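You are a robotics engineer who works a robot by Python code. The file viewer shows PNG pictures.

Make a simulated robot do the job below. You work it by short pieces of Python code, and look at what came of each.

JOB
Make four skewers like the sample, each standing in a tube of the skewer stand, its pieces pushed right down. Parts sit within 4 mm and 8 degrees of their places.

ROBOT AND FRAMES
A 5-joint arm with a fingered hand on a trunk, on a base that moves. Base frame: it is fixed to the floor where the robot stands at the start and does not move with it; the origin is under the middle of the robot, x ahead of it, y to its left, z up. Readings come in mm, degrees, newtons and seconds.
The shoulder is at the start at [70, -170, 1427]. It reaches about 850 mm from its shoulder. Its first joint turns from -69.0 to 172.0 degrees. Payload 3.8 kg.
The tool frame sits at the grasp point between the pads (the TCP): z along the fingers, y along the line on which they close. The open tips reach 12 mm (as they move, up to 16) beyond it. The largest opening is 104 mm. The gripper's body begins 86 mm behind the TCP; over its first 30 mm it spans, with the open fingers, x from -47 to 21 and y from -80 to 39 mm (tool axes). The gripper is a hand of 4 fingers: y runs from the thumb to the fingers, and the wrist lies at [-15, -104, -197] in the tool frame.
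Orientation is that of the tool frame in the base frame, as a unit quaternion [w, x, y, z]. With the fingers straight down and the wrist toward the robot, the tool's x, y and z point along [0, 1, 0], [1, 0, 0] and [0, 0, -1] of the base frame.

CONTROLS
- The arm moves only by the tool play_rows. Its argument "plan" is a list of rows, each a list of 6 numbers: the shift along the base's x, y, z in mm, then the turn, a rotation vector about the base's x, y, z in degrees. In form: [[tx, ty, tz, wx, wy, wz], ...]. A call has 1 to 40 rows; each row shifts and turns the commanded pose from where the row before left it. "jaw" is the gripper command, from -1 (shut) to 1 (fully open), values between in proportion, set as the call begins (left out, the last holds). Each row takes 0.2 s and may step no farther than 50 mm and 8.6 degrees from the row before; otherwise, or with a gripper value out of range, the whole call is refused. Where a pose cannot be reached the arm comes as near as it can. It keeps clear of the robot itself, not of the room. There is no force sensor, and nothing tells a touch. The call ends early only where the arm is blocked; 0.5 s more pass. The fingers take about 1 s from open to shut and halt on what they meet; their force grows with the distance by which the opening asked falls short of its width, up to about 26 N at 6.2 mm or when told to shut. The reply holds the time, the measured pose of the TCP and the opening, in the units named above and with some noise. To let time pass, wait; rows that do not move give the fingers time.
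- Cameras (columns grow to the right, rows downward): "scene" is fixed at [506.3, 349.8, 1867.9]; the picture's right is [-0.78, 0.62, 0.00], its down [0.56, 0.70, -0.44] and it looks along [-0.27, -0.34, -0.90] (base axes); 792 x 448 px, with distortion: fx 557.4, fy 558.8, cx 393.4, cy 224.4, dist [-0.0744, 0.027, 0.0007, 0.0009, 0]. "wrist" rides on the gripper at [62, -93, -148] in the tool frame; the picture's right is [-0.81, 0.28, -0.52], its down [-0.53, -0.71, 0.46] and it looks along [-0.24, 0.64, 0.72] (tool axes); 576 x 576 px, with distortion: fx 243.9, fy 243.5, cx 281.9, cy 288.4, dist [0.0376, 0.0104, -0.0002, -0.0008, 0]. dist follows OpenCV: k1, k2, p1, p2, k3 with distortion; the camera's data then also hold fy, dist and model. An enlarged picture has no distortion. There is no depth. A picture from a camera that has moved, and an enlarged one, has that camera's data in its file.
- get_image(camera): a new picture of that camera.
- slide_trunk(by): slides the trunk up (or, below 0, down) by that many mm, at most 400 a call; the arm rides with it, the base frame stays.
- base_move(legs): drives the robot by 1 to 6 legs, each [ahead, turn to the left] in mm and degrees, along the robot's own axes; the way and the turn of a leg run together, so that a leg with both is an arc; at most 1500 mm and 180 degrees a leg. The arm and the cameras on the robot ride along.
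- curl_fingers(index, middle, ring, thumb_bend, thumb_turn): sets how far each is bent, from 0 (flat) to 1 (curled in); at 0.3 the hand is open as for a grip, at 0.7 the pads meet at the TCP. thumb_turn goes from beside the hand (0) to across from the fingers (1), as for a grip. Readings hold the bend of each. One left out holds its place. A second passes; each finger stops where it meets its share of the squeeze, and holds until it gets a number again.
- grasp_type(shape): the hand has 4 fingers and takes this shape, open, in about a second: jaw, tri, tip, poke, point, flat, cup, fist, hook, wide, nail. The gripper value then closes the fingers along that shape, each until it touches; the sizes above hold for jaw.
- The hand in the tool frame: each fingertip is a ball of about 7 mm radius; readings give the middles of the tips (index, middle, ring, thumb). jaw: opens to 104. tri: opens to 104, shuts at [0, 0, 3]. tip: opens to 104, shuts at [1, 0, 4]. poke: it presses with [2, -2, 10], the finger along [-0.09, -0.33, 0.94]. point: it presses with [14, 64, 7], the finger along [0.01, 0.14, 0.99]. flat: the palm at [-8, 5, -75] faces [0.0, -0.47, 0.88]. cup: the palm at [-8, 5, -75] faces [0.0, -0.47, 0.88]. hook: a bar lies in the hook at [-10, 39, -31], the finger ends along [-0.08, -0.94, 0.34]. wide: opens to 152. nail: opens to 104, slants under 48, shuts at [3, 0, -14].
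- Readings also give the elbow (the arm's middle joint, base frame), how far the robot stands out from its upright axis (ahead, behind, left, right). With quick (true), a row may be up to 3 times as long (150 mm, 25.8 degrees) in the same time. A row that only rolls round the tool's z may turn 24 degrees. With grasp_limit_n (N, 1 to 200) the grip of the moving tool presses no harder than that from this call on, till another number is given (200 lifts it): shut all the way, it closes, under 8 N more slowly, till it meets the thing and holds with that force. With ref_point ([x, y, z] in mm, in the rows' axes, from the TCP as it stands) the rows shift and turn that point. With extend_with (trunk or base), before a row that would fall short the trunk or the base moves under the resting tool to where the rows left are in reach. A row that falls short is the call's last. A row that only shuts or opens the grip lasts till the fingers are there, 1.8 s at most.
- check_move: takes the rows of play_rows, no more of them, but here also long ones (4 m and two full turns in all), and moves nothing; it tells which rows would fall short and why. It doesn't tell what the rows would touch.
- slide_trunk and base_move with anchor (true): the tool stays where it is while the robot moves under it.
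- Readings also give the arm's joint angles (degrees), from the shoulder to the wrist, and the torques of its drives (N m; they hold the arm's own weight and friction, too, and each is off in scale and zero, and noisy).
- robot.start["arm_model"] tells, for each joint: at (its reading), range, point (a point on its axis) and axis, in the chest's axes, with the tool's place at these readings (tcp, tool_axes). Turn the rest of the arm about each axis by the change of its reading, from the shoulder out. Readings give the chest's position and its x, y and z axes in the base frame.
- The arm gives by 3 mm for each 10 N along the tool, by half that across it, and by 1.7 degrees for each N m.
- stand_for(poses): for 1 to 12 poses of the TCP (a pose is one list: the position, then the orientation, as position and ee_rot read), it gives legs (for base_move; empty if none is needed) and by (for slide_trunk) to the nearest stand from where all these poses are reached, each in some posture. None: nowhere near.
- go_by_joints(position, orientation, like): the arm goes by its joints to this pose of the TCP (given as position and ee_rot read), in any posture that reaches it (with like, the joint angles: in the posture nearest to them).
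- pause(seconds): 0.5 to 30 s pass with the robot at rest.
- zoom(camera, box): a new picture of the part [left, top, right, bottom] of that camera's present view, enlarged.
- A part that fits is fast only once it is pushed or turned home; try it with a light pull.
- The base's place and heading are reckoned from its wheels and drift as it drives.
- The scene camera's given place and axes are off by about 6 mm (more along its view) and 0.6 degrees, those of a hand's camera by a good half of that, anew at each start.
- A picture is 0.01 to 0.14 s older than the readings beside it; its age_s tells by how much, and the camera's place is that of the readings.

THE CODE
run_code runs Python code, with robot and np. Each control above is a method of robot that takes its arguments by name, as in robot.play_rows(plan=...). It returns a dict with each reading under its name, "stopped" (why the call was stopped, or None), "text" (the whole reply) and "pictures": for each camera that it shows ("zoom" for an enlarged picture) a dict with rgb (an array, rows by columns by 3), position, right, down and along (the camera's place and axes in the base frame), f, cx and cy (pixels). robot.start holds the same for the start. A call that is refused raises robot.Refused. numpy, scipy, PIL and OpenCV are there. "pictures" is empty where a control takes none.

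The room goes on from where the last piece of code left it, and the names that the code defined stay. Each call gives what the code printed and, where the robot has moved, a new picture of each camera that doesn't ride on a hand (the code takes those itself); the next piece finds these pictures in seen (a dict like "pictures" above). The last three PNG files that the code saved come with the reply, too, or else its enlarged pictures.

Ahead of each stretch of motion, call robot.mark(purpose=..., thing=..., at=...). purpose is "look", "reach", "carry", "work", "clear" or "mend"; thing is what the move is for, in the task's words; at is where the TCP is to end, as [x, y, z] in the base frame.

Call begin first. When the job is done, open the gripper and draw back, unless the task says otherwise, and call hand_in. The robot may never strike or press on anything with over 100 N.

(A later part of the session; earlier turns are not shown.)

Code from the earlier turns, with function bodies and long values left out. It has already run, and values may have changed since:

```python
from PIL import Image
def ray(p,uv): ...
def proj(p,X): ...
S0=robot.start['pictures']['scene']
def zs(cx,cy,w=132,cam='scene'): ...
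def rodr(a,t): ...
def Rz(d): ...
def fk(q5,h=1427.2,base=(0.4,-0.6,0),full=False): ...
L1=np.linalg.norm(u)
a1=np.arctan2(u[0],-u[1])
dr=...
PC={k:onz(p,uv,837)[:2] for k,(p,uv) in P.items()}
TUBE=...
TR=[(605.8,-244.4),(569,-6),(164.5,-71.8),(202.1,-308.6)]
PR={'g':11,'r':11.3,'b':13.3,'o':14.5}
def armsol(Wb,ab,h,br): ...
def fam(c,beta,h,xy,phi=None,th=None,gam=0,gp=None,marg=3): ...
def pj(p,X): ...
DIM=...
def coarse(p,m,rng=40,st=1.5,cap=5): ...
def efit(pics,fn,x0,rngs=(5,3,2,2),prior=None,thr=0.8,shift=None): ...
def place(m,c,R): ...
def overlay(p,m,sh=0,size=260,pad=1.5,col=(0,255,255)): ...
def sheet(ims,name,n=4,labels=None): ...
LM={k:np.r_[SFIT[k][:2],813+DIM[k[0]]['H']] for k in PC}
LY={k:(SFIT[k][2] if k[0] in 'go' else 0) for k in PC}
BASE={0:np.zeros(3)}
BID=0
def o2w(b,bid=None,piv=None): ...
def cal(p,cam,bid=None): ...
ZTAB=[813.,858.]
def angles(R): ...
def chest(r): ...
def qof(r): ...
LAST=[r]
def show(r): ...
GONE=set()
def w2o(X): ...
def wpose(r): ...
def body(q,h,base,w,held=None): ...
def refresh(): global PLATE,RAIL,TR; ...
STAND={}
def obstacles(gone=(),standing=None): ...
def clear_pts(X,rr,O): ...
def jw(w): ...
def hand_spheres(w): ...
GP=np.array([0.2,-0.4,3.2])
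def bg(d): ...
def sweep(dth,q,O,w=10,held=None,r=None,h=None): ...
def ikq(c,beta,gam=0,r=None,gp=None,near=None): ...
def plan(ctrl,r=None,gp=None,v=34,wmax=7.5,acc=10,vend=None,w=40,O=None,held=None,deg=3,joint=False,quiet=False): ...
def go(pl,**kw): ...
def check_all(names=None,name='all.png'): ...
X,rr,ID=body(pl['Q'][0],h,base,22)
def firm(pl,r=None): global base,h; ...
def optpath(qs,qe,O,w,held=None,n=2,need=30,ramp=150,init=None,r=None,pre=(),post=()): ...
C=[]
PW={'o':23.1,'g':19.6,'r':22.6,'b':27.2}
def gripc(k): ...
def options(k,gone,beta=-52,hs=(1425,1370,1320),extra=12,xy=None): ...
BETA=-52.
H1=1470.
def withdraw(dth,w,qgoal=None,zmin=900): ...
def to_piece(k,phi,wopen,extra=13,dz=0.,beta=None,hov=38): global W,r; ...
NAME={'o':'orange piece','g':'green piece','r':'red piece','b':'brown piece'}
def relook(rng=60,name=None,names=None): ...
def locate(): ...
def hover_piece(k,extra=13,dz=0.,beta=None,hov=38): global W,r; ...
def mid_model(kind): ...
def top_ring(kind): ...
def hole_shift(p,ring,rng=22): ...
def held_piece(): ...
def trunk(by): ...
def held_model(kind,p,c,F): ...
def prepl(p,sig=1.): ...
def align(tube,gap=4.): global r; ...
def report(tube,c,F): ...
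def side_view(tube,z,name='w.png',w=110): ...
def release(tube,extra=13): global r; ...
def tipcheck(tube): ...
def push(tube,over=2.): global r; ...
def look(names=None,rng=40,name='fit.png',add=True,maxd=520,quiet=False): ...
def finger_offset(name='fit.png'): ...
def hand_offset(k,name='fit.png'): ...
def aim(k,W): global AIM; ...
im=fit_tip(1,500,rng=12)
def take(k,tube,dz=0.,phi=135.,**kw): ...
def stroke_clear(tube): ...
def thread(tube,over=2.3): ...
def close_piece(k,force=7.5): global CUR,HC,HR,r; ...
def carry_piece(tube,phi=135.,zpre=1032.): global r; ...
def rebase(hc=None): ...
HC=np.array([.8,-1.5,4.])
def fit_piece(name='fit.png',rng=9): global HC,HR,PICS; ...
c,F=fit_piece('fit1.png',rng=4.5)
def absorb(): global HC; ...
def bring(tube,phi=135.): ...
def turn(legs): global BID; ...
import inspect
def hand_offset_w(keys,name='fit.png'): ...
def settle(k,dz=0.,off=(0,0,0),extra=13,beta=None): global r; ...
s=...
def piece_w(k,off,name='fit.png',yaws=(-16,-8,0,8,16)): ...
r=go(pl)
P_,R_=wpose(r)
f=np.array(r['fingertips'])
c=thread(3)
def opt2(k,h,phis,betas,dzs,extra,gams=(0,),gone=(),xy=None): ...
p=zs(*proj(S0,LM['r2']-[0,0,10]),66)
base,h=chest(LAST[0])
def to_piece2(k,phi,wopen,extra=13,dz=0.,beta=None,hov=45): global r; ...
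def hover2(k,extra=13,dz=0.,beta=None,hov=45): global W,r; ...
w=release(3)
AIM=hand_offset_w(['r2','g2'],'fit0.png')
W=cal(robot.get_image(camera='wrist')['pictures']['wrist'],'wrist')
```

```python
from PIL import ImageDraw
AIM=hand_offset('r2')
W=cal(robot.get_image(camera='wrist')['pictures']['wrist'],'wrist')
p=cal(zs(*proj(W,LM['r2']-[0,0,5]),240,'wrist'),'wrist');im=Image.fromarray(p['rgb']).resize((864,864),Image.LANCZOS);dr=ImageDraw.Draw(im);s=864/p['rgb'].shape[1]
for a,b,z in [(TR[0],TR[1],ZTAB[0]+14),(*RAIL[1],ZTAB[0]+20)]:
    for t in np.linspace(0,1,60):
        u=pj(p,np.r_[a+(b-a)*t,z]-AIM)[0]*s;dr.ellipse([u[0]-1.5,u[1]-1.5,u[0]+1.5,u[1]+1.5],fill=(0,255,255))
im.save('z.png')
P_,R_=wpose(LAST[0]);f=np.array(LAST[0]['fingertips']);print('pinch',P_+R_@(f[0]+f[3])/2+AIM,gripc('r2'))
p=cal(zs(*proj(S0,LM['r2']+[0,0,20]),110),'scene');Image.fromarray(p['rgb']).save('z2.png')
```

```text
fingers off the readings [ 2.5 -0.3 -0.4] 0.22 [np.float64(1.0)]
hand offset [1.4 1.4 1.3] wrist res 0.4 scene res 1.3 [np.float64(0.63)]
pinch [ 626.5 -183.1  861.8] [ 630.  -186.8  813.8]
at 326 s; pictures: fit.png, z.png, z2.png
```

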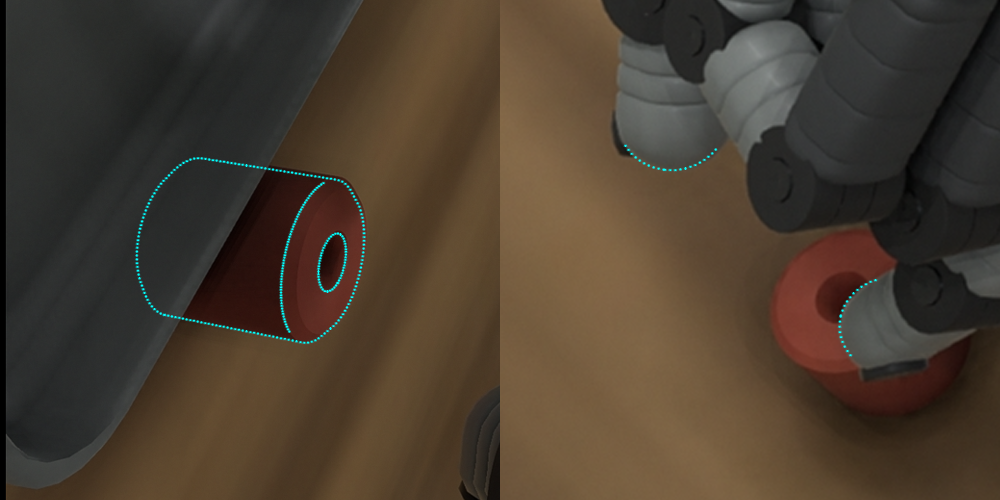

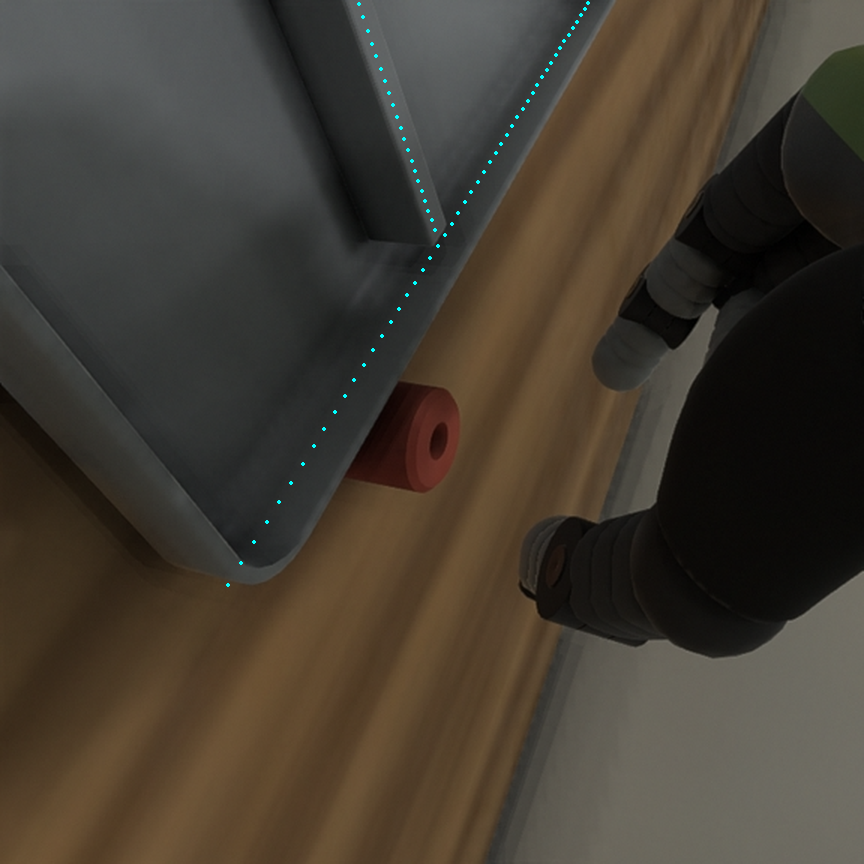

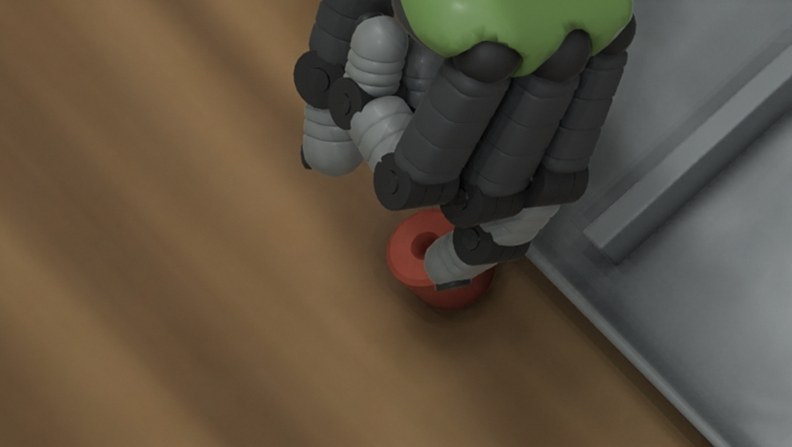

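```python
from scipy.ndimage import map_coordinates, gaussian_filter
a,b=np.array(TR[0]),np.array(TR[1]);u=(b-a)/np.linalg.norm(b-a);nrm=np.array([u[1],-u[0]]);print(u,nrm,(LM['r2'][:2]-a)@u,(LM['r2'][:2]-a)@nrm)
pw=cal(zs(*proj(W,LM['r2']-[20,-30,10]),160,'wrist'),'wrist');ps=cal(zs(*proj(S0,np.r_[a+u*125,815]),110),'scene')
def prof_(p,ts,s,z,off=np.zeros(3)):
    g=gaussian_filter(p['rgb'].astype(float),(1,1,0));X=np.array([np.r_[a+u*t+nrm*s,z]-off for t in ts]);U=pj(p,X)
    return np.array([map_coordinates(g[...,c],[U[:,1],U[:,0]],order=1).mean() for c in range(3)])
print('scene profile at z=815 (s, rgb)')
for s in np.arange(-8,12,1.):print(s,prof_(ps,np.linspace(100,150,20),s,815.).round())
print('wrist profile at s=0')
for z in np.arange(812,826,.5):print(z,prof_(pw,np.linspace(80,120,20),0,z,AIM).round(),prof_(pw,np.linspace(25,40,20),0,z,AIM).round())
Image.fromarray(ps['rgb']).save('z2.png');Image.fromarray(pw['rgb']).save('z.png');print(S0['position'],pw['position']+AIM)
```

```text
[-0.2  1. ] [1.  0.2] 49.04620636188694 22.72379449355923
scene profile at z=815 (s, rgb)
-8.0 [94. 99. 99.]
-7.0 [92. 96. 96.]
-6.0 [89. 93. 93.]
-5.0 [86. 90. 90.]
-4.0 [83. 87. 87.]
-3.0 [79. 83. 83.]
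-2.0 [74. 78. 78.]
-1.0 [69. 73. 73.]
0.0 [67. 70. 70.]
1.0 [67. 70. 70.]
2.0 [79. 83. 83.]
3.0 [101. 105. 105.]
4.0 [ 98. 102. 101.]
5.0 [72. 69. 64.]
6.0 [53. 42. 29.]
7.0 [55. 43. 29.]
8.0 [57. 45. 30.]
9.0 [68. 55. 37.]
10.0 [75. 60. 40.]
11.0 [83. 67. 45.]
wrist profile at s=0
812.0 [52. 54. 53.] [47. 49. 48.]
812.5 [53. 55. 54.] [46. 48. 47.]
813.0 [54. 55. 55.] [45. 47. 47.]
813.5 [53. 55. 54.] [46. 48. 47.]
814.0 [50. 52. 51.] [47. 49. 48.]
814.5 [48. 50. 50.] [47. 49. 48.]
815.0 [48. 50. 50.] [47. 49. 48.]
815.5 [49. 51. 50.] [47. 49. 48.]
816.0 [50. 51. 51.] [47. 49. 49.]
816.5 [50. 52. 51.] [47. 50. 49.]
817.0 [51. 53. 52.] [48. 50. 49.]
817.5 [52. 54. 53.] [48. 50. 49.]
818.0 [53. 55. 55.] [48. 50. 49.]
818.5 [55. 56. 56.] [48. 50. 50.]
819.0 [56. 58. 57.] [49. 51. 50.]
819.5 [58. 60. 59.] [49. 52. 51.]
820.0 [59. 61. 60.] [50. 52. 51.]
820.5 [60. 62. 61.] [50. 52. 51.]
821.0 [61. 63. 62.] [50. 52. 51.]
821.5 [63. 65. 64.] [51. 53. 52.]
822.0 [67. 70. 69.] [53. 55. 54.]
822.5 [74. 77. 76.] [59. 61. 60.]
823.0 [80. 83. 81.] [63. 66. 64.]
823.5 [86. 87. 84.] [64. 66. 65.]
824.0 [89. 82. 73.] [60. 60. 58.]
824.5 [86. 70. 53.] [34. 25. 23.]
825.0 [87. 67. 46.] [25.  9.  7.]
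825.5 [87. 67. 46.] [27. 10.  7.]
[ 509.5  352.4 1864.4] [ 492.7 -305.4  914.4]
at 326 s; pictures: z2.png, z.png
```

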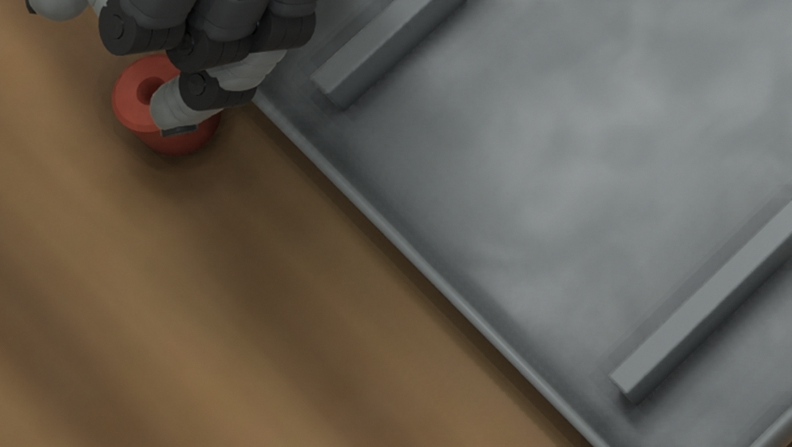

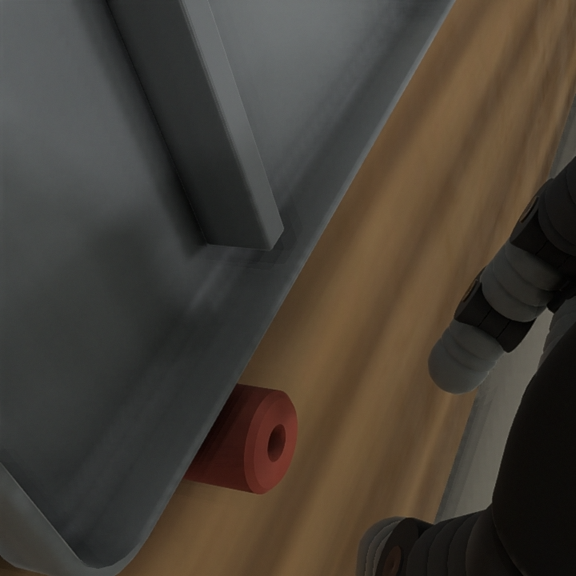

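```python
TR0=[np.array(t).copy() for t in TR]
E=[]
for i in range(4):
    a,b=TR0[i],TR0[(i+1)%4];L=np.linalg.norm(b-a);u=(b-a)/L;nrm=np.array([u[1],-u[0]]);row=[]
    for t in (.2,.5,.8):
        ps=cal(zs(*proj(S0,np.r_[a+u*L*t,821]),110),'scene');ss=np.arange(-10,14,.25)
        pr=np.array([prof_(ps,np.linspace(L*t-12,L*t+12,12),s,821.) for s in ss]);chroma=(pr[:,0]-pr[:,2])/pr.sum(1);br=pr.sum(1)
        j=np.argmax(np.convolve(br,[-1,-1,-1,-1,0,0,0,1,1,1,1,1,1,1,1,0,0,0,-1,-1,-1,-1],'same')[12:-12])+12
        k=np.argmax(chroma>.06);row.append((t,ss[j],ss[k]))
    print(i,'(t, bright band, wood begins)',row)
```

```text
0 (t, bright band, wood begins) [(0.2, np.float64(7.5), np.float64(13.5)), (0.5, np.float64(3.5), np.float64(5.25)), (0.8, np.float64(2.75), np.float64(4.5))]
1 (t, bright band, wood begins) [(0.2, np.float64(5.5), np.float64(10.0)), (0.5, np.float64(5.0), np.float64(9.5)), (0.8, np.float64(4.5), np.float64(9.0))]
2 (t, bright band, wood begins) [(0.2, np.float64(2.0), np.float64(3.5)), (0.5, np.float64(1.75), np.float64(3.25)), (0.8, np.float64(1.5), np.float64(3.0))]
3 (t, bright band, wood begins) [(0.2, np.float64(2.0), np.float64(3.25)), (0.5, np.float64(0.75), np.float64(2.25)), (0.8, np.float64(0.0), np.float64(1.25))]
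at 326 s; pictures: 2337_zoom.png, 2338_zoom.png, 2339_zoom.png
```

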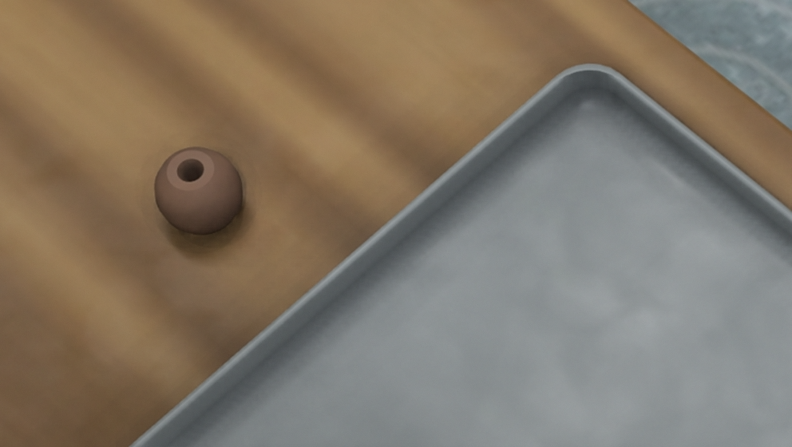

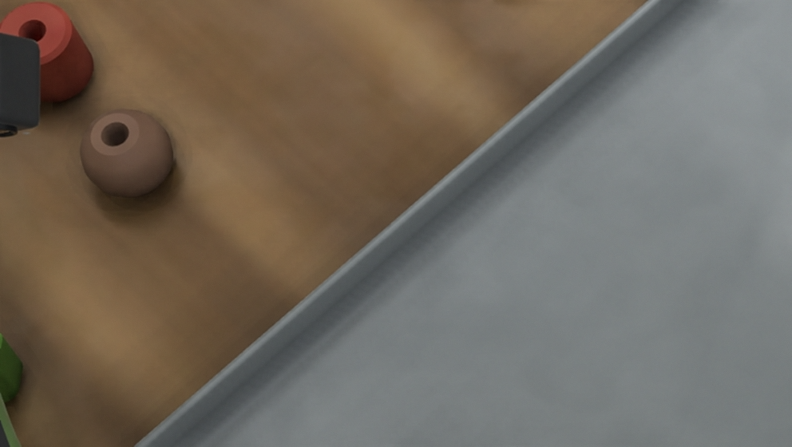

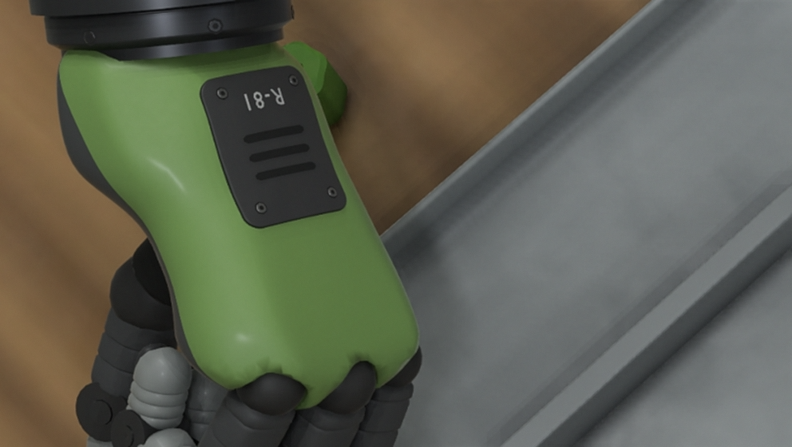

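```python
offs=[(4.75,2.25),(5.8,4.2),(2.2,1.4),(2.6,-.7)];LN=[]
for i in range(4):
    a,b=TR0[i],TR0[(i+1)%4];u=(b-a)/np.linalg.norm(b-a);nrm=np.array([u[1],-u[0]]);LN.append((a+nrm*offs[i][0],b+nrm*offs[i][1]))
def isect(l1,l2):
    t=np.linalg.solve(np.c_[l1[1]-l1[0],l2[0]-l2[1]],l2[0]-l1[0]);return l1[0]+(l1[1]-l1[0])*t[0]
TR=[isect(LN[i-1],LN[i]) for i in range(4)];print(TR,ZTAB)
def obstacles(gone=(),standing=None):
    zt=ZTAB[0];gone=set(gone)|GONE;standing=STAND if standing is None else standing
    O=[('rim',TR[i],TR[(i+1)%4],1.7,820.8) for i in range(4)]
    O+=[('rail',*RAIL[0],4.5,zt+18),('rail',*RAIL[1],4.5,zt+21)]
    O+=[(k,v,v,PR[k[0]],LM[k][2]) for k,v in PC.items() if k not in gone]
    O+=[('tube%d'%k,v,v,11,ZTAB[1]) for k,v in TUBE.items()]+[('plate',TUBE[0]+[11,11],TUBE[4]+[11,11],55,zt+8)]
    for k,n in [(0,4)]+list(standing.items()):
        O.append(('rod%d'%k,TUBE[k],TUBE[k],2.5,zt+198)); O.append(('hdl%d'%k,TUBE[k],TUBE[k],5.5,zt+74))
        if n: O.append(('stack%d'%k,TUBE[k],TUBE[k],14,zt+74+23*n))
    return O
base,h=chest(LAST[0]);O=obstacles(['r2']);A,t_=o2w(BASE[BID])
def room(q,hh,w,O):
    base,_=chest(LAST[0]);A,t_=o2w(BASE[BID]);X,rr,ID=body(q,hh,base,w);X=X@A.T+t_;out={}
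    for i in sorted(set(ID)):
        a,b=clear_pts(X[ID==i],rr[ID==i],O)
        if b[0]<15:out[int(i)]=(round(float(b[0]),1),b[1])
    return out
for beta in (-49,-47,-46,-45):
    for dz in (5,6,7):
        for beyond in (0,1.5):
            g=gripc('r2')+[beyond,beyond*.15,dz]
            q,e=ikq(g+[0,0,42],beta);P_,R_=fk(q,h,base);print(beta,dz,beyond,'phi %.0f'%angles(A@R_)[0],room(q,h-42,33,O),room(q,h-42,20,O))
```

```text
[array([ 619.7, -237.3]), array([579.2,   6.3]), array([169.4, -62. ]), array([ 209.7, -305.3])] [np.float64(801.1098300956786), np.float64(847.8838222723651)]
-49 5 0 phi 101 {0: (-0.6, 'rim'), 1: (-1.1, 'rim'), 2: (9.2, 'rail'), 3: (0.8, 'rim'), 4: (2.0, 'rim')} {0: (-0.5, 'rim'), 1: (-1.0, 'rim'), 2: (9.3, 'rail'), 3: (0.8, 'rim'), 4: (2.5, 'rim')}
-49 5 1.5 phi 100 {0: (0.5, 'rim'), 1: (-0.0, 'rim'), 2: (9.3, 'rail'), 3: (1.5, 'rim'), 4: (2.1, 'rim')} {0: (0.5, 'rim'), 1: (0.0, 'rim'), 2: (9.4, 'rail'), 3: (1.6, 'rim'), 4: (2.6, 'rim')}
-49 6 0 phi 101 {0: (0.2, 'rim'), 1: (-0.3, 'rim'), 2: (10.2, 'rail'), 3: (1.7, 'rim'), 4: (3.0, 'rim')} {0: (0.3, 'rim'), 1: (-0.2, 'rim'), 2: (10.3, 'rail'), 3: (1.7, 'rim'), 4: (3.5, 'rim')}
-49 6 1.5 phi 100 {0: (1.2, 'rim'), 1: (0.7, 'rim'), 2: (10.3, 'rail'), 3: (2.4, 'rim'), 4: (3.2, 'rim')} {0: (1.2, 'rim'), 1: (0.7, 'rim'), 2: (10.4, 'rail'), 3: (2.6, 'rim'), 4: (3.6, 'rim')}
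-49 7 0 phi 101 {0: (1.1, 'rim'), 1: (0.6, 'rim'), 2: (11.2, 'rail'), 3: (2.7, 'rim'), 4: (4.0, 'rim')} {0: (1.1, 'rim'), 1: (0.6, 'rim'), 2: (11.3, 'rail'), 3: (2.5, 'rim'), 4: (4.5, 'rim')}
-49 7 1.5 phi 101 {0: (1.9, 'rim'), 1: (1.4, 'rim'), 2: (11.2, 'rail'), 3: (3.3, 'rim'), 4: (4.2, 'rim')} {0: (1.9, 'rim'), 1: (1.4, 'rim'), 2: (11.4, 'rail'), 3: (3.4, 'rim'), 4: (4.6, 'rim')}
-47 5 0 phi 99 {0: (0.4, 'rim'), 1: (-0.1, 'rim'), 2: (10.5, 'rail'), 3: (1.0, 'rim'), 4: (2.6, 'rim')} {0: (0.4, 'rim'), 1: (-0.1, 'rim'), 2: (10.6, 'rail'), 3: (0.9, 'rim'), 4: (3.1, 'rim')}
-47 5 1.5 phi 99 {0: (1.5, 'rim'), 1: (1.0, 'rim'), 2: (10.7, 'rail'), 3: (1.6, 'rim'), 4: (2.7, 'rim')} {0: (1.5, 'rim'), 1: (1.0, 'rim'), 2: (10.7, 'rail'), 3: (1.8, 'rim'), 4: (3.1, 'rim')}
-47 6 0 phi 99 {0: (1.1, 'rim'), 1: (0.6, 'rim'), 2: (11.4, 'rail'), 3: (1.9, 'rim'), 4: (3.6, 'rim')} {0: (1.1, 'rim'), 1: (0.6, 'rim'), 2: (11.5, 'rail'), 3: (1.7, 'rim'), 4: (4.1, 'rim')}
-47 6 1.5 phi 99 {0: (2.2, 'rim'), 1: (1.7, 'rim'), 2: (11.6, 'rail'), 3: (2.5, 'rim'), 4: (3.7, 'rim')} {0: (2.2, 'rim'), 1: (1.7, 'rim'), 2: (11.7, 'rail'), 3: (2.6, 'rim'), 4: (4.1, 'rim')}
-47 7 0 phi 100 {0: (1.9, 'rim'), 1: (1.4, 'rim'), 2: (12.4, 'rail'), 3: (2.8, 'rim'), 4: (4.6, 'rim')} {0: (1.9, 'rim'), 1: (1.4, 'rim'), 2: (12.5, 'rail'), 3: (2.6, 'rim'), 4: (5.1, 'rim')}
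-47 7 1.5 phi 99 {0: (2.9, 'rim'), 1: (2.4, 'rim'), 2: (12.5, 'rail'), 3: (3.5, 'rim'), 4: (4.7, 'rim')} {0: (2.9, 'rim'), 1: (2.4, 'rim'), 2: (12.6, 'rail'), 3: (3.4, 'rim'), 4: (5.1, 'rim')}
-46 5 0 phi 98 {0: (0.9, 'rim'), 1: (0.4, 'rim'), 2: (11.1, 'rail'), 3: (1.1, 'rim'), 4: (2.8, 'rim')} {0: (0.9, 'rim'), 1: (0.4, 'rim'), 2: (11.2, 'rail'), 3: (0.9, 'rim'), 4: (3.4, 'rim')}
-46 5 1.5 phi 98 {0: (2.1, 'rim'), 1: (1.6, 'rim'), 2: (11.4, 'rail'), 3: (1.7, 'rim'), 4: (2.9, 'rim')} {0: (2.0, 'rim'), 1: (1.5, 'rim'), 2: (11.4, 'rail'), 3: (1.8, 'rim'), 4: (3.4, 'rim')}
-46 6 0 phi 99 {0: (1.6, 'rim'), 1: (1.1, 'rim'), 2: (12.1, 'rail'), 3: (1.9, 'rim'), 4: (3.8, 'rim')} {0: (1.6, 'rim'), 1: (1.1, 'rim'), 2: (12.2, 'rail'), 3: (1.8, 'rim'), 4: (4.4, 'rim')}
-46 6 1.5 phi 98 {0: (2.7, 'rim'), 1: (2.2, 'rim'), 2: (12.3, 'rail'), 3: (2.6, 'rim'), 4: (3.9, 'rim')} {0: (2.7, 'rim'), 1: (2.2, 'rim'), 2: (12.3, 'rail'), 3: (2.6, 'rim'), 4: (4.4, 'rim')}
-46 7 0 phi 99 {0: (2.4, 'rim'), 1: (1.9, 'rim'), 2: (13.0, 'rail'), 3: (2.7, 'rim'), 4: (4.8, 'rim')} {0: (2.4, 'rim'), 1: (1.9, 'rim'), 2: (13.1, 'rail'), 3: (2.6, 'rim'), 4: (5.4, 'rim')}
-46 7 1.5 phi 98 {0: (3.4, 'rim'), 1: (2.9, 'rim'), 2: (13.2, 'rail'), 3: (3.6, 'rim'), 4: (4.9, 'rim')} {0: (3.3, 'rim'), 1: (2.8, 'rim'), 2: (13.3, 'rail'), 3: (3.5, 'rim'), 4: (5.4, 'rim')}
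-45 5 0 phi 97 {0: (1.5, 'rim'), 1: (1.0, 'rim'), 2: (11.9, 'rail'), 3: (1.1, 'rim'), 4: (3.1, 'rim')} {0: (1.4, 'rim'), 1: (0.9, 'rim'), 2: (11.9, 'rail'), 3: (0.9, 'rim'), 4: (3.6, 'rim')}
-45 5 1.5 phi 97 {0: (2.7, 'rim'), 1: (2.2, 'rim'), 2: (12.2, 'rail'), 3: (1.7, 'rim'), 4: (3.2, 'rim')} {0: (2.6, 'rim'), 1: (2.1, 'rim'), 2: (12.1, 'rail'), 3: (1.8, 'rim'), 4: (3.7, 'rim')}
-45 6 0 phi 98 {0: (2.2, 'rim'), 1: (1.7, 'rim'), 2: (12.8, 'rail'), 3: (1.8, 'rim'), 4: (4.1, 'rim')} {0: (2.1, 'rim'), 1: (1.6, 'rim'), 2: (12.8, 'rail'), 3: (1.8, 'rim'), 4: (4.6, 'rim')}
-45 6 1.5 phi 97 {0: (3.3, 'rim'), 1: (2.8, 'rim'), 2: (13.1, 'rail'), 3: (2.7, 'rim'), 4: (4.2, 'rim')} {0: (3.2, 'rim'), 1: (2.7, 'rim'), 2: (13.1, 'rail'), 3: (2.6, 'rim'), 4: (4.7, 'rim')}
-45 7 0 phi 98 {0: (2.9, 'rim'), 1: (2.4, 'rim'), 2: (13.7, 'rail'), 3: (2.6, 'rim'), 4: (5.1, 'rim')} {0: (2.8, 'rim'), 1: (2.3, 'rim'), 2: (13.8, 'rail'), 3: (2.7, 'rim'), 4: (5.6, 'rim')}
-45 7 1.5 phi 98 {0: (3.9, 'rim'), 1: (3.4, 'rim'), 2: (14.0, 'rail'), 3: (3.6, 'rim'), 4: (5.2, 'rim')} {0: (3.9, 'rim'), 1: (3.4, 'rim'), 2: (14.0, 'rail'), 3: (3.5, 'rim'), 4: (5.7, 'rim')}
at 326 s; pictures: none, as the robot has not moved
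```

```python
for hov in (26,30,35):
    g=gripc('r2')+[1.5,.2,6.5];q,e=ikq(g+[0,0,hov],-47);P_,R_=fk(q,h,base);print(hov,'phi %.0f'%angles(A@R_)[0],room(q,h-hov,33,O))
G2=gripc('r2')+[1.5,.2,6.5]
pl=plan([np.r_[G2+[0,0,30]-AIM,-47.]],O=obstacles(),w=33,v=8,acc=5,vend=4)
assert pl['ok']
robot.mark(purpose='reach',thing=NAME['r'],at=[float(v) for v in w2o(G2)])
r=go(pl);AIM=hand_offset('r2')
P_,R_=wpose(LAST[0]);f=np.array(LAST[0]['fingertips']);print('pinch - aim',P_+R_@(f[0]+f[3])/2+AIM-G2,f)
```

```text
26 phi 95 {0: (4.2, 'rim'), 1: (3.7, 'rim'), 2: (13.0, 'rail'), 3: (1.8, 'rim'), 4: (4.0, 'rim')}
30 phi 96 {0: (3.8, 'rim'), 1: (3.3, 'rim'), 2: (12.7, 'rail'), 3: (2.2, 'rim'), 4: (4.0, 'rim')}
35 phi 97 {0: (3.2, 'rim'), 1: (2.7, 'rim'), 2: (12.4, 'rail'), 3: (2.5, 'rim'), 4: (4.1, 'rim')}
rows 4 ikerr 0.00 jmarg 31 end q [-33.4  58.1  56.1  34.6  -3. ] ang [ 95.8 -47.   -0. ] clear (19.0, 'r2', 0, 80, 40.5) [30, 29, 28, 27, 26, 25, 24, 23, 21, 20, 19] robust 2 | every row is in reach
t 327.3 stop None tcp [ 628.3 -195.2  851.2] ang [ 95.2 -47.1  -0.1] w 33.1 q [-33.2  58.   56.1  34.3  -3. ] chest [-47.5 -22.7  50.6] 1364.0 tq [0.37, 12.11, 0.73, 0.36, 0.14]
   miss [-1.73 -0.36 -0.15] [ 0.08 -0.07 -0.2 ]
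fingers off the readings [ 3.7  0.5 -0.3] 0.36 [np.float64(0.96)]
hand offset [2.4 2.6 1.5] wrist res 0.5 scene res 1.6 [np.float64(0.57)]
pinch - aim [-0.7  0.7 30.1] [[  0.3  24.2   3.6]
 [ -9.   -3.9 -46.7]
 [-25.3  -7.  -55.7]
 [ -0.2 -25.1   2.7]]
at 327 s; pictures: scene, fit.png
```

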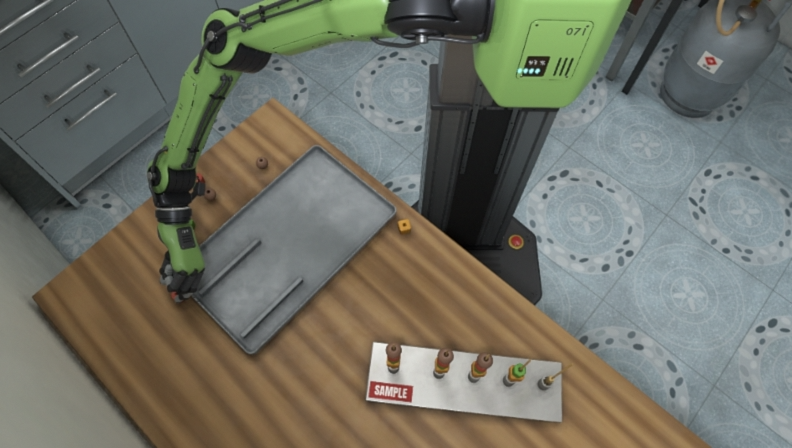

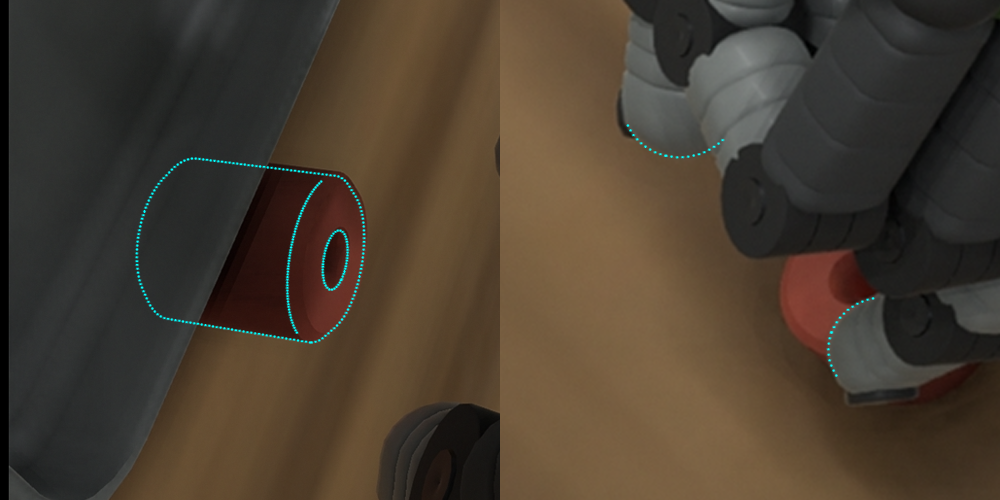

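```python
r=trunk(-29.8)
AIM2=hand_offset('r2')
P_,R_=wpose(LAST[0]);f=np.array(LAST[0]['fingertips']);print('pinch - aim',P_+R_@(f[0]+f[3])/2+AIM2-G2,P_+R_@(f[0]+f[3])/2+AIM-G2,f)
W=cal(robot.get_image(camera='wrist')['pictures']['wrist'],'wrist')
p=zs(*proj(W,LM['r2']),130,'wrist');Image.fromarray(p['rgb']).resize((864,864),Image.LANCZOS).save('z.png')
```

```text
t 328.3 stop None tcp [ 630.  -195.2  822.4] ang [ 95.2 -47.1  -0.1] w 33.1 q [-33.2  58.1  56.1  34.4  -2.9] chest [-47.8 -21.5  50.7] 1333.8 tq [0.04, 11.81, 0.65, 0.28, 0.11]
fingers off the readings [ 3.1  0.7 -0.5] 0.26 [np.float64(0.94)]
hand offset [2.8 1.7 1.4] wrist res 0.1 scene res 0.3 [np.float64(0.6)]
pinch - aim [ 1.4 -0.2  1.3] [1.  0.7 1.3] [[  0.3  24.2   3.6]
 [ -9.   -3.9 -46.7]
 [-25.3  -7.  -55.7]
 [ -0.2 -25.1   2.7]]
at 328 s; pictures: scene, fit.png, z.png
```

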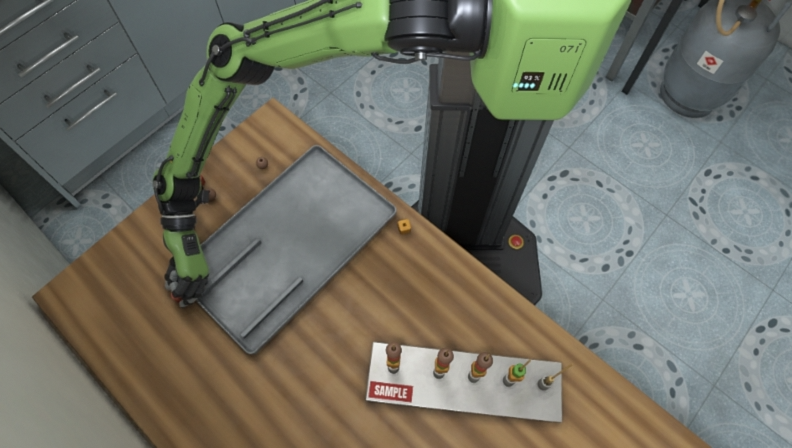

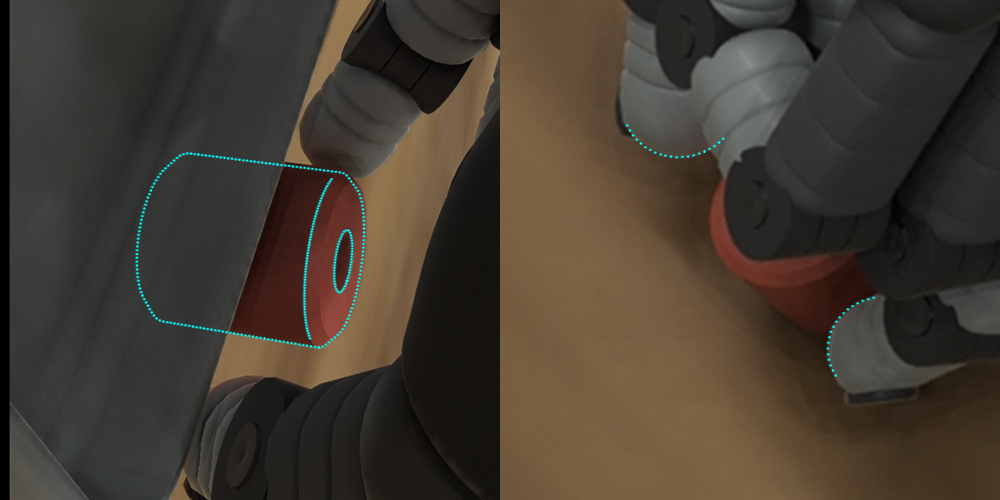

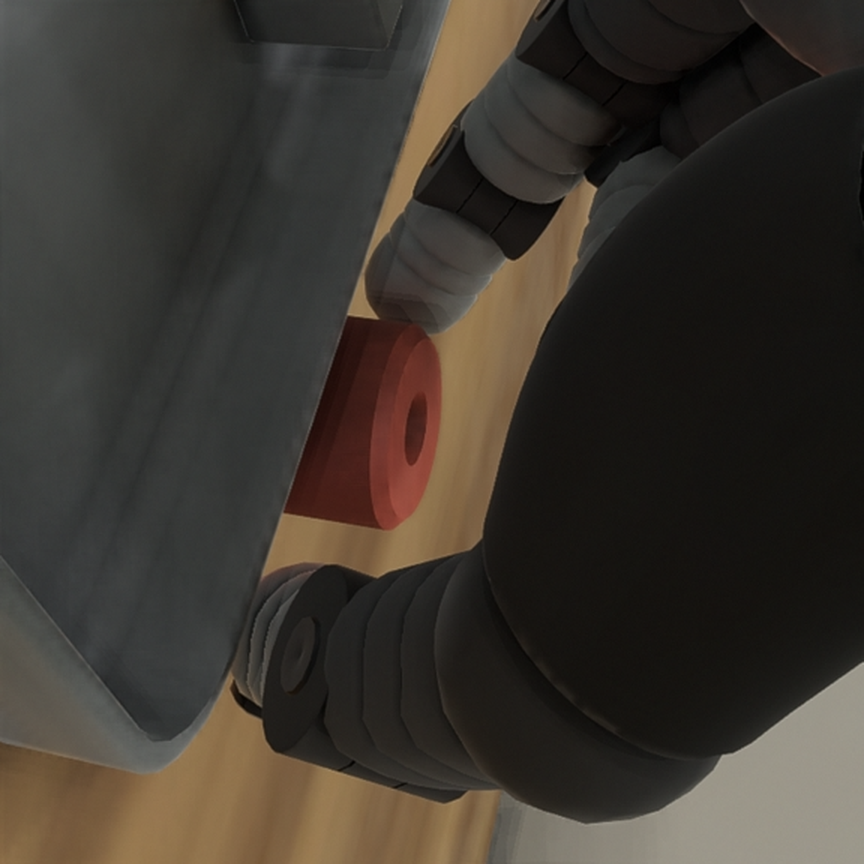

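```python
r=trunk(-2.3)
P_,R_=wpose(LAST[0]);f=np.array(LAST[0]['fingertips']);d=P_+R_@(f[0]+f[3])/2+AIM2-G2;print('pinch - aim',d)
assert d[2]<.3
def close_piece2(k,true_off,force=7.5):
    "as close_piece, but the piece starts from its known place"
    global r,HC,HR,CUR
    r=show(robot.play_rows(plan=[[0,0,0,0,0,0]],jaw=-1,grasp_limit_n=force));print(r['fingertips'])
    P_,R_=wpose(r);GONE.add(k);CUR=k;f=np.array(r['fingertips']);c0=np.r_[LM[k][:2],LM[k][2]-DIM[k[0]]['H']/2]-true_off;HC=R_.T@(c0-P_);HC[1]=(f[0]+f[3])[1]/2+.3;HR=R_.T@Rz(LY[k])
    W=cal(robot.get_image(camera='wrist')['pictures']['wrist'],'wrist');c0=P_+R_@HC;F0=R_@HR;p=prepl(cal(zs(*proj(W,c0),96,'wrist'),'wrist'),1.3);ML=held_model(k[0],p,c0,F0)
    v=(c0-p['position']);v/=np.linalg.norm(v);n=np.cross(v,[0,0,1]);n/=np.linalg.norm(n)
    fn=lambda x,j=0:place(ML,c0,rodr(v,np.radians(x[2]))@rodr(n,np.radians(x[3]))@F0)
    s,_=coarse(p,fn(np.zeros(4)),rng=20,cap=2.);x,e,ok=efit([p],fn,np.r_[s,0,0],rngs=(4,3,2),shift=lambda x,j:x[:2],prior=lambda x:x[2:]*.15,thr=.5)
    o,u_=ray(p,pj(p,c0)[0]+x[:2]);c=o+u_*((c0-o)@u_);HC=R_.T@(c-P_);gap=np.linalg.norm(f[0]-f[3])-14.3
    print('gripped: gap %.1f'%gap,'tilts',x[2:],'in hand',HC,ok,'middle from the pinch',c-P_-R_@(f[0]+f[3])/2);ps=cal(zs(*proj(S0,c0),110),'scene')
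    sheet([overlay(p,fn(x),x[:2],size=500,pad=2.2),overlay(ps,(place(ML,c,F0)[0],[]),size=500,pad=2.4)],'fit0.png',2)
close_piece2('r2',AIM2)
```

```text
t 329.1 stop None tcp [ 631.  -196.3  819.6] ang [ 95.2 -47.1  -0.1] w 33.1 q [-33.2  58.   56.1  34.4  -3. ] chest [-47.5 -21.8  50.6] 1332.2 tq [-0.26, 12.57, 0.7, 0.41, 0.19]
pinch - aim [ 2.4 -1.3 -1.5]
t 330.8 stop None tcp [ 630.7 -196.2  819.9] ang [ 95.2 -47.1  -0.1] w 17.7 q [-33.2  58.   56.1  34.4  -3. ] chest [-47.9 -21.7  50.6] 1332.4 tq [0.11, 12.15, 0.51, 0.33, 0.16]
[[1.0, 14.0, 3.8], [-9.1, -4.1, -53.6], [-25.0, -7.4, -61.2], [-0.3, -18.1, 2.8]]
gripped: gap 17.8 tilts [-0.3 -1.5] in hand [ 6.1 -2.4  4.7] [np.float64(0.61)] middle from the pinch [-2.8 -0.6 -5.2]
at 331 s; pictures: scene, fit0.png
```

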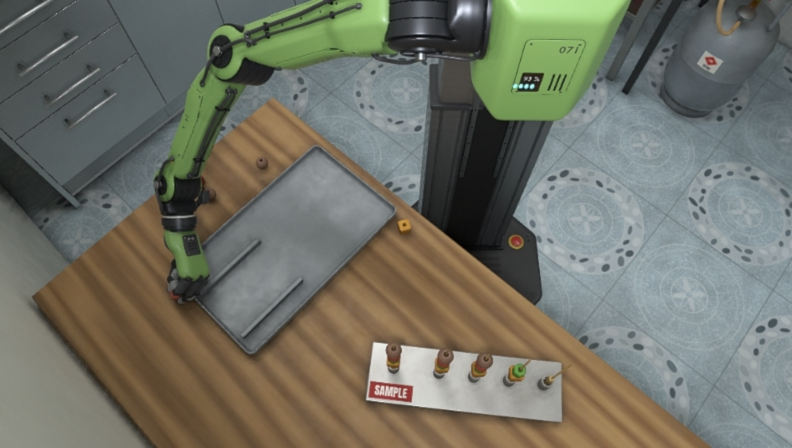

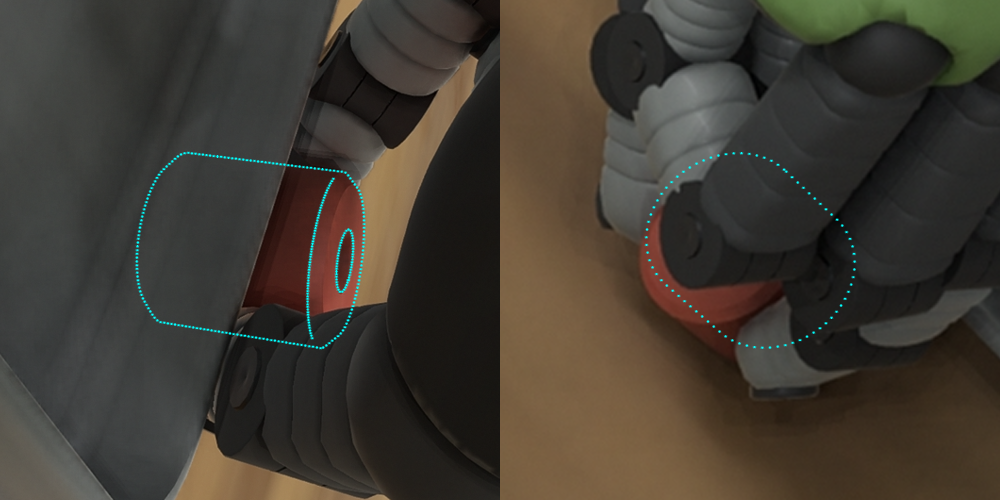

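```python
assert tipcheck(3)<2.5
carry_piece(3,135.);rebase();c,F=fit_piece('fit1.png',rng=7.5);absorb();report(3,c,F)
print(bg(HR[:,2]),HC-GP)
r=LAST[0];P_,R_=wpose(r);C,rr,ID=hand_spheres(round(r['gripper_width']));X=P_+C@R_.T
p=cal(zs(*proj(S0,P_+R_@np.array([-10,0,-25.])),110),'scene');im=Image.fromarray(p['rgb']).resize((1188,672),Image.LANCZOS);im.save('z2.png');dr=ImageDraw.Draw(im);s=1.5
for x,ra,i in zip(X,rr,ID):
    if i in (7,8,10,11):
        u=pj(p,x)[0]*s;k=ra*p['f']/np.linalg.norm(x-p['position'])*s;dr.ellipse([u[0]-k,u[1]-k,u[0]+k,u[1]+k],outline=(0,255,255) if i>9 else (255,255,0))
im.save('z.png')
```

```text
tip 3 [228.9 341.  999.3] lean [-0.1  0.6] 17.8
heading 53.47 [-62.2  56.2 114.3  13.3 -33.2]
t 332.9 stop None tcp [ 630.5 -197.   956.6] ang [ 95.3 -47.1   0. ] w 17.9 q [-33.2  58.   56.2  34.3  -2.9] chest [-47.6 -21.8  50.6] 1470.1 tq [-0.31, 12.59, 0.57, 0.42, 0.2]
Traceback (most recent call last):
  File "code134", line 2, in <module>
    carry_piece(3,135.);rebase();c,F=fit_piece('fit1.png',rng=7.5);absorb();report(3,c,F)
    ~~~~~~~~~~~^^^^^^^^
  File "code93", line 21, in carry_piece
    O=obstacles();w=round(PW[CUR[0]]);qe,e=ikq(about([*TUBE[tube],zpre],-dth),b_,g_,gp=HC,near=q);assert e<.3
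                                                                                                         ^^^^
AssertionError
at 333 s; pictures: scene, 2361_zoom.png
```

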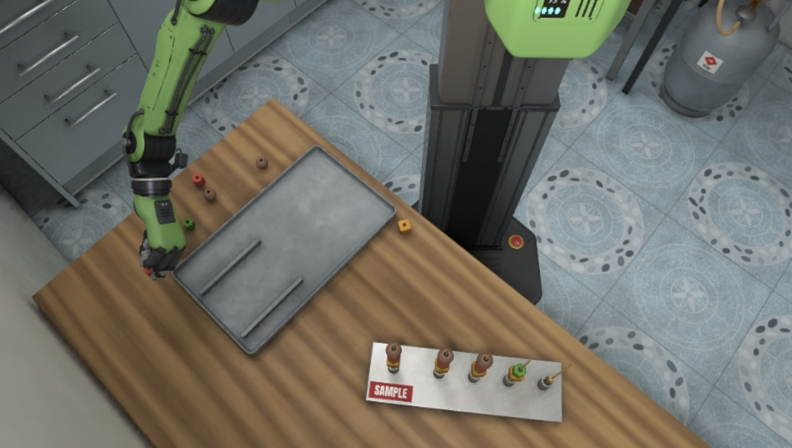

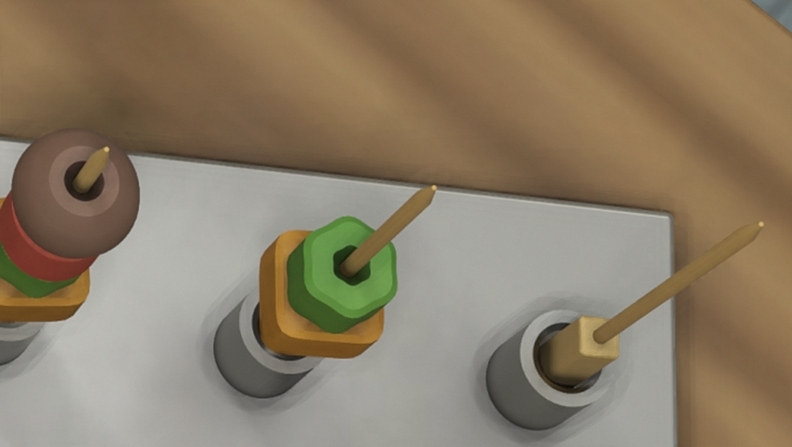

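```python
_fam0=fam
def fam(c,beta,h,xy,phi=None,th=None,gam=0,gp=None,marg=3):
    out=[]
    for ph,t,q in _fam0(c,beta,h,xy,phi,th,gam,gp,marg):
        P_,R_=fk(q,h,(xy[0],xy[1],t))
        if np.linalg.norm(P_+R_@(GP if gp is None else gp)-np.array(c))<5:out.append((ph,t,q))
    return out
base,h=chest(LAST[0]);b_,g_=bg(HR[:,2]);print(b_,g_)
print(_fam0(w2o([*TUBE[3],1016]),b_,H1,base[:2],phi=135-BASE[BID][2],gam=g_,gp=HC));print(fam(w2o([*TUBE[3],1016]),b_,H1,base[:2],phi=135-BASE[BID][2],gam=g_,gp=HC))
assert fam(w2o([*TUBE[3],1016]),b_,H1,base[:2],phi=135-BASE[BID][2],gam=g_,gp=HC)[0][1]>80
carry_piece(3,135.);rebase();c,F=fit_piece('fit1.png',rng=7.5);absorb();report(3,c,F)
print(bg(HR[:,2]),HC-GP)
r=LAST[0];P_,R_=wpose(r);C,rr,ID=hand_spheres(round(r['gripper_width']));X=P_+C@R_.T
p=cal(zs(*proj(S0,P_+R_@np.array([-10,0,-25.])),110),'scene');im=Image.fromarray(p['rgb']).resize((1188,672),Image.LANCZOS);dr=ImageDraw.Draw(im);s=1.5
for x,ra,i in zip(X,rr,ID):
    if i in (7,8,10,11):
        u=pj(p,x)[0]*s;k=ra*p['f']/np.linalg.norm(x-p['position'])*s;dr.ellipse([u[0]-k,u[1]-k,u[0]+k,u[1]+k],outline=(0,255,255) if i>9 else (255,255,0))
im.save('z.png')
```

```text
-47.07823563328521 -0.10866082802938062
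[(np.float64(134.68), np.float64(53.53), array([-62.2,  56. , 114.3,  13.3, -33.4]))]
[]
Traceback (most recent call last):
  File "code135", line 10, in <module>
    assert fam(w2o([*TUBE[3],1016]),b_,H1,base[:2],phi=135-BASE[BID][2],gam=g_,gp=HC)[0][1]>80
           ~~~~~~~~~~~~~~~~~~~~~~~~~~~~~~~~~~~~~~~~~~~~~~~~~~~~~~~~~~~~~~~~~~~~~~~~~~^^^
IndexError: list index out of range
at 333 s; pictures: none, as the robot has not moved
```

```python
import dis
def gl(f,seen=None):
    seen=seen if seen is not None else {}
    def names(co):
        s={i.argval for i in dis.get_instructions(co) if i.opname=='LOAD_GLOBAL'}
        for c in co.co_consts:
            if hasattr(c,'co_code'):s|=names(c)
        return s
    for n in names(f.__code__):
        if n in globals() and n not in seen:
            v=globals()[n];seen[n]=v
            if inspect.isfunction(v) and v.__globals__ is globals():gl(v,seen)
    return seen
S_={}
for f_ in [_fam0,take,to_piece,thread,release,check_all,optpath,options]:gl(f_,S_)
print([(n,type(v).__name__,np.shape(v) if isinstance(v,np.ndarray) else '') for n,v in S_.items() if not inspect.isfunction(v) and not inspect.ismodule(v)])
```

```text
[('a1', 'float64', ''), ('L2', 'float64', ''), ('a2', 'float64', ''), ('u', 'ndarray', (2,)), ('SH', 'ndarray', (3,)), ('L1', 'float64', ''), ('AT_', 'ndarray', (3,)), ('LO', 'ndarray', (6,)), ('WT', 'ndarray', (3,)), ('Q0', 'ndarray', (3, 3)), ('GP', 'ndarray', (3,)), ('HI', 'ndarray', (6,)), ('AIM', 'ndarray', (3,)), ('HC', 'ndarray', (3,)), ('ConvexHull', 'type', ''), ('S0', 'dict', ''), ('HR', 'ndarray', (3, 3)), ('robot', 'Robot', ''), ('Rot', 'type', ''), ('MH', 'dict', ''), ('DH', 'dict', ''), ('BPIV', 'dict', ''), ('BID', 'int', ''), ('BASE', 'dict', ''), ('CAL', 'dict', ''), ('LAST', 'list', ''),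 ('CUR', 'str', ''), ('_HS', 'dict', ''), ('R0', 'ndarray', (3, 3)), ('AT', 'ndarray', (7,)), ('T0', 'ndarray', (3,)), ('JI', 'list', ''), ('AX', 'ndarray', (7, 3)), ('PT', 'ndarray', (7, 3)), ('ZTAB', 'list', ''), ('BSpline', 'type', ''), ('RAIL', 'list', ''), ('STAND', 'dict', ''), ('TUBE', 'dict', ''), ('LM', 'dict', ''), ('GONE', 'set', ''), ('PR', 'dict', ''), ('PC', 'dict', ''), ('TR', 'list', ''), ('Short', 'type', ''), ('r', 'dict', ''), ('NAME', 'dict', ''), ('base', 'tuple', ''), ('h', 'float64', ''), ('PW', 'dict', ''), ('BMEAN', 'ndarray', (3,)), ('H1', 'float', ''), ('TIP', 'dict', ''), ('SD', 'dict', ''), ('ZTIP', 'float', ''), ('PICS', 'list', ''), ('DIM', 'dict', ''), ('LY', 'dict', ''), ('BETA', 'float', ''), ('MOD', 'dict', ''), ('W', 'dict', ''), ('OBS', 'list', ''), ('VID', 'list', ''), ('ZC', 'dict', '')]
at 333 s; pictures: none, as the robot has not moved
```

```python
_UA=L1*np.array([np.sin(a1),-np.cos(a1)])
exec(inspect.getsource(armsol).replace('u[0]','_UA[0]').replace('u[1]','_UA[1]'))
F_=fam(w2o([*TUBE[3],1016]),b_,H1,base[:2],phi=135-BASE[BID][2],gam=g_,gp=HC);print(_UA,F_)
assert 85<F_[0][1]<92
carry_piece(3,135.);rebase();c,F=fit_piece('fit1.png',rng=7.5);absorb();report(3,c,F)
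print(bg(HR[:,2]),HC-GP)
def hand_overlay(name='z.png',ids=(7,8,10,11)):
    r=LAST[0];P_,R_=wpose(r);C,rr,ID=hand_spheres(round(r['gripper_width']));X=P_+C@R_.T
    p=cal(zs(*proj(S0,P_+R_@np.array([-10,0,-25.])),110),'scene');im=Image.fromarray(p['rgb']).resize((1188,672),Image.LANCZOS);dr=ImageDraw.Draw(im);s=1.5
    for x,ra,i in zip(X,rr,ID):
        if i in ids:
            uv=pj(p,x)[0]*s;k=ra*p['f']/np.linalg.norm(x-p['position'])*s;dr.ellipse([uv[0]-k,uv[1]-k,uv[0]+k,uv[1]+k],outline=(0,255,255) if i>9 else (255,255,0))
    im.save(name)
hand_overlay()
```

```text
[  29.7 -339.6] [(np.float64(134.68), np.float64(89.24), array([-35.2,  26.5, 126.5, -33.9, -34.9]))]
heading 89.24 [-35.2  26.5 126.5 -33.9 -34.9]
rows 16 ikerr 0.00 jmarg 15 end q [-35.7  29.  129.5 -36.3 -32.7] ang [ 96.9 -47.1  -0.1] clear (73.3, 'rod0', 1, 77, 101.0) [114, 96, 88, 88, 85, 91, 104, 105, 85, 74, 75] robust 2 | every row is in reach
sweep (17.9, 'rod3', 30, 39)
t 336.8 stop None tcp [ 394.7   85.8 1040. ] ang [ 96.1 -46.9  -0.6] w 17.1 q [-35.7  28.6 129.6 -36.4 -32.7] chest [-48.  -21.7  50.6] 1470.1 tq [-0.39, 4.57, 5.86, 0.75, 0.2]
   miss [-1.2   1.46  0.31] [ 0.31  0.23 -0.08]
t 339.1 stop None tcp [ 233.1  337.7 1038.4] ang [134.7 -47.2  -0.1] w 17.0 q [-35.4  28.2 129.6 -36.6 -33.6] chest [-47.8 -21.7  88.9] 1470.1 tq [-0.9, 4.46, 5.69, 0.75, 0.19]
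[[0.6, 14.6, 3.9], [-9.1, -1.7, -59.5], [-26.1, -3.7, -65.7], [-0.2, -18.2, 2.7]]
rebase [-1.9  2.3] 0.66
piece [ 228.5  341.5 1033.6] tilt [-1.   0.9] yaw 40 in hand [ 3.7 -3.   3.1] [-47.1  -2.1] 0.26 [91. 90.] hole 0.66 side view differs by 0.4 mm
absorbed [-0.1  0.2  0.3] in hand [ 3.7 -3.2  3.1]
   middle off the tip [-0.4  0.5] bottom [-0.2  0.3 21.8]
(-47.07822416863483, -2.141688961126442) [ 3.5 -2.8 -0.1]
at 339 s; pictures: scene, fit1.png, z.png
```

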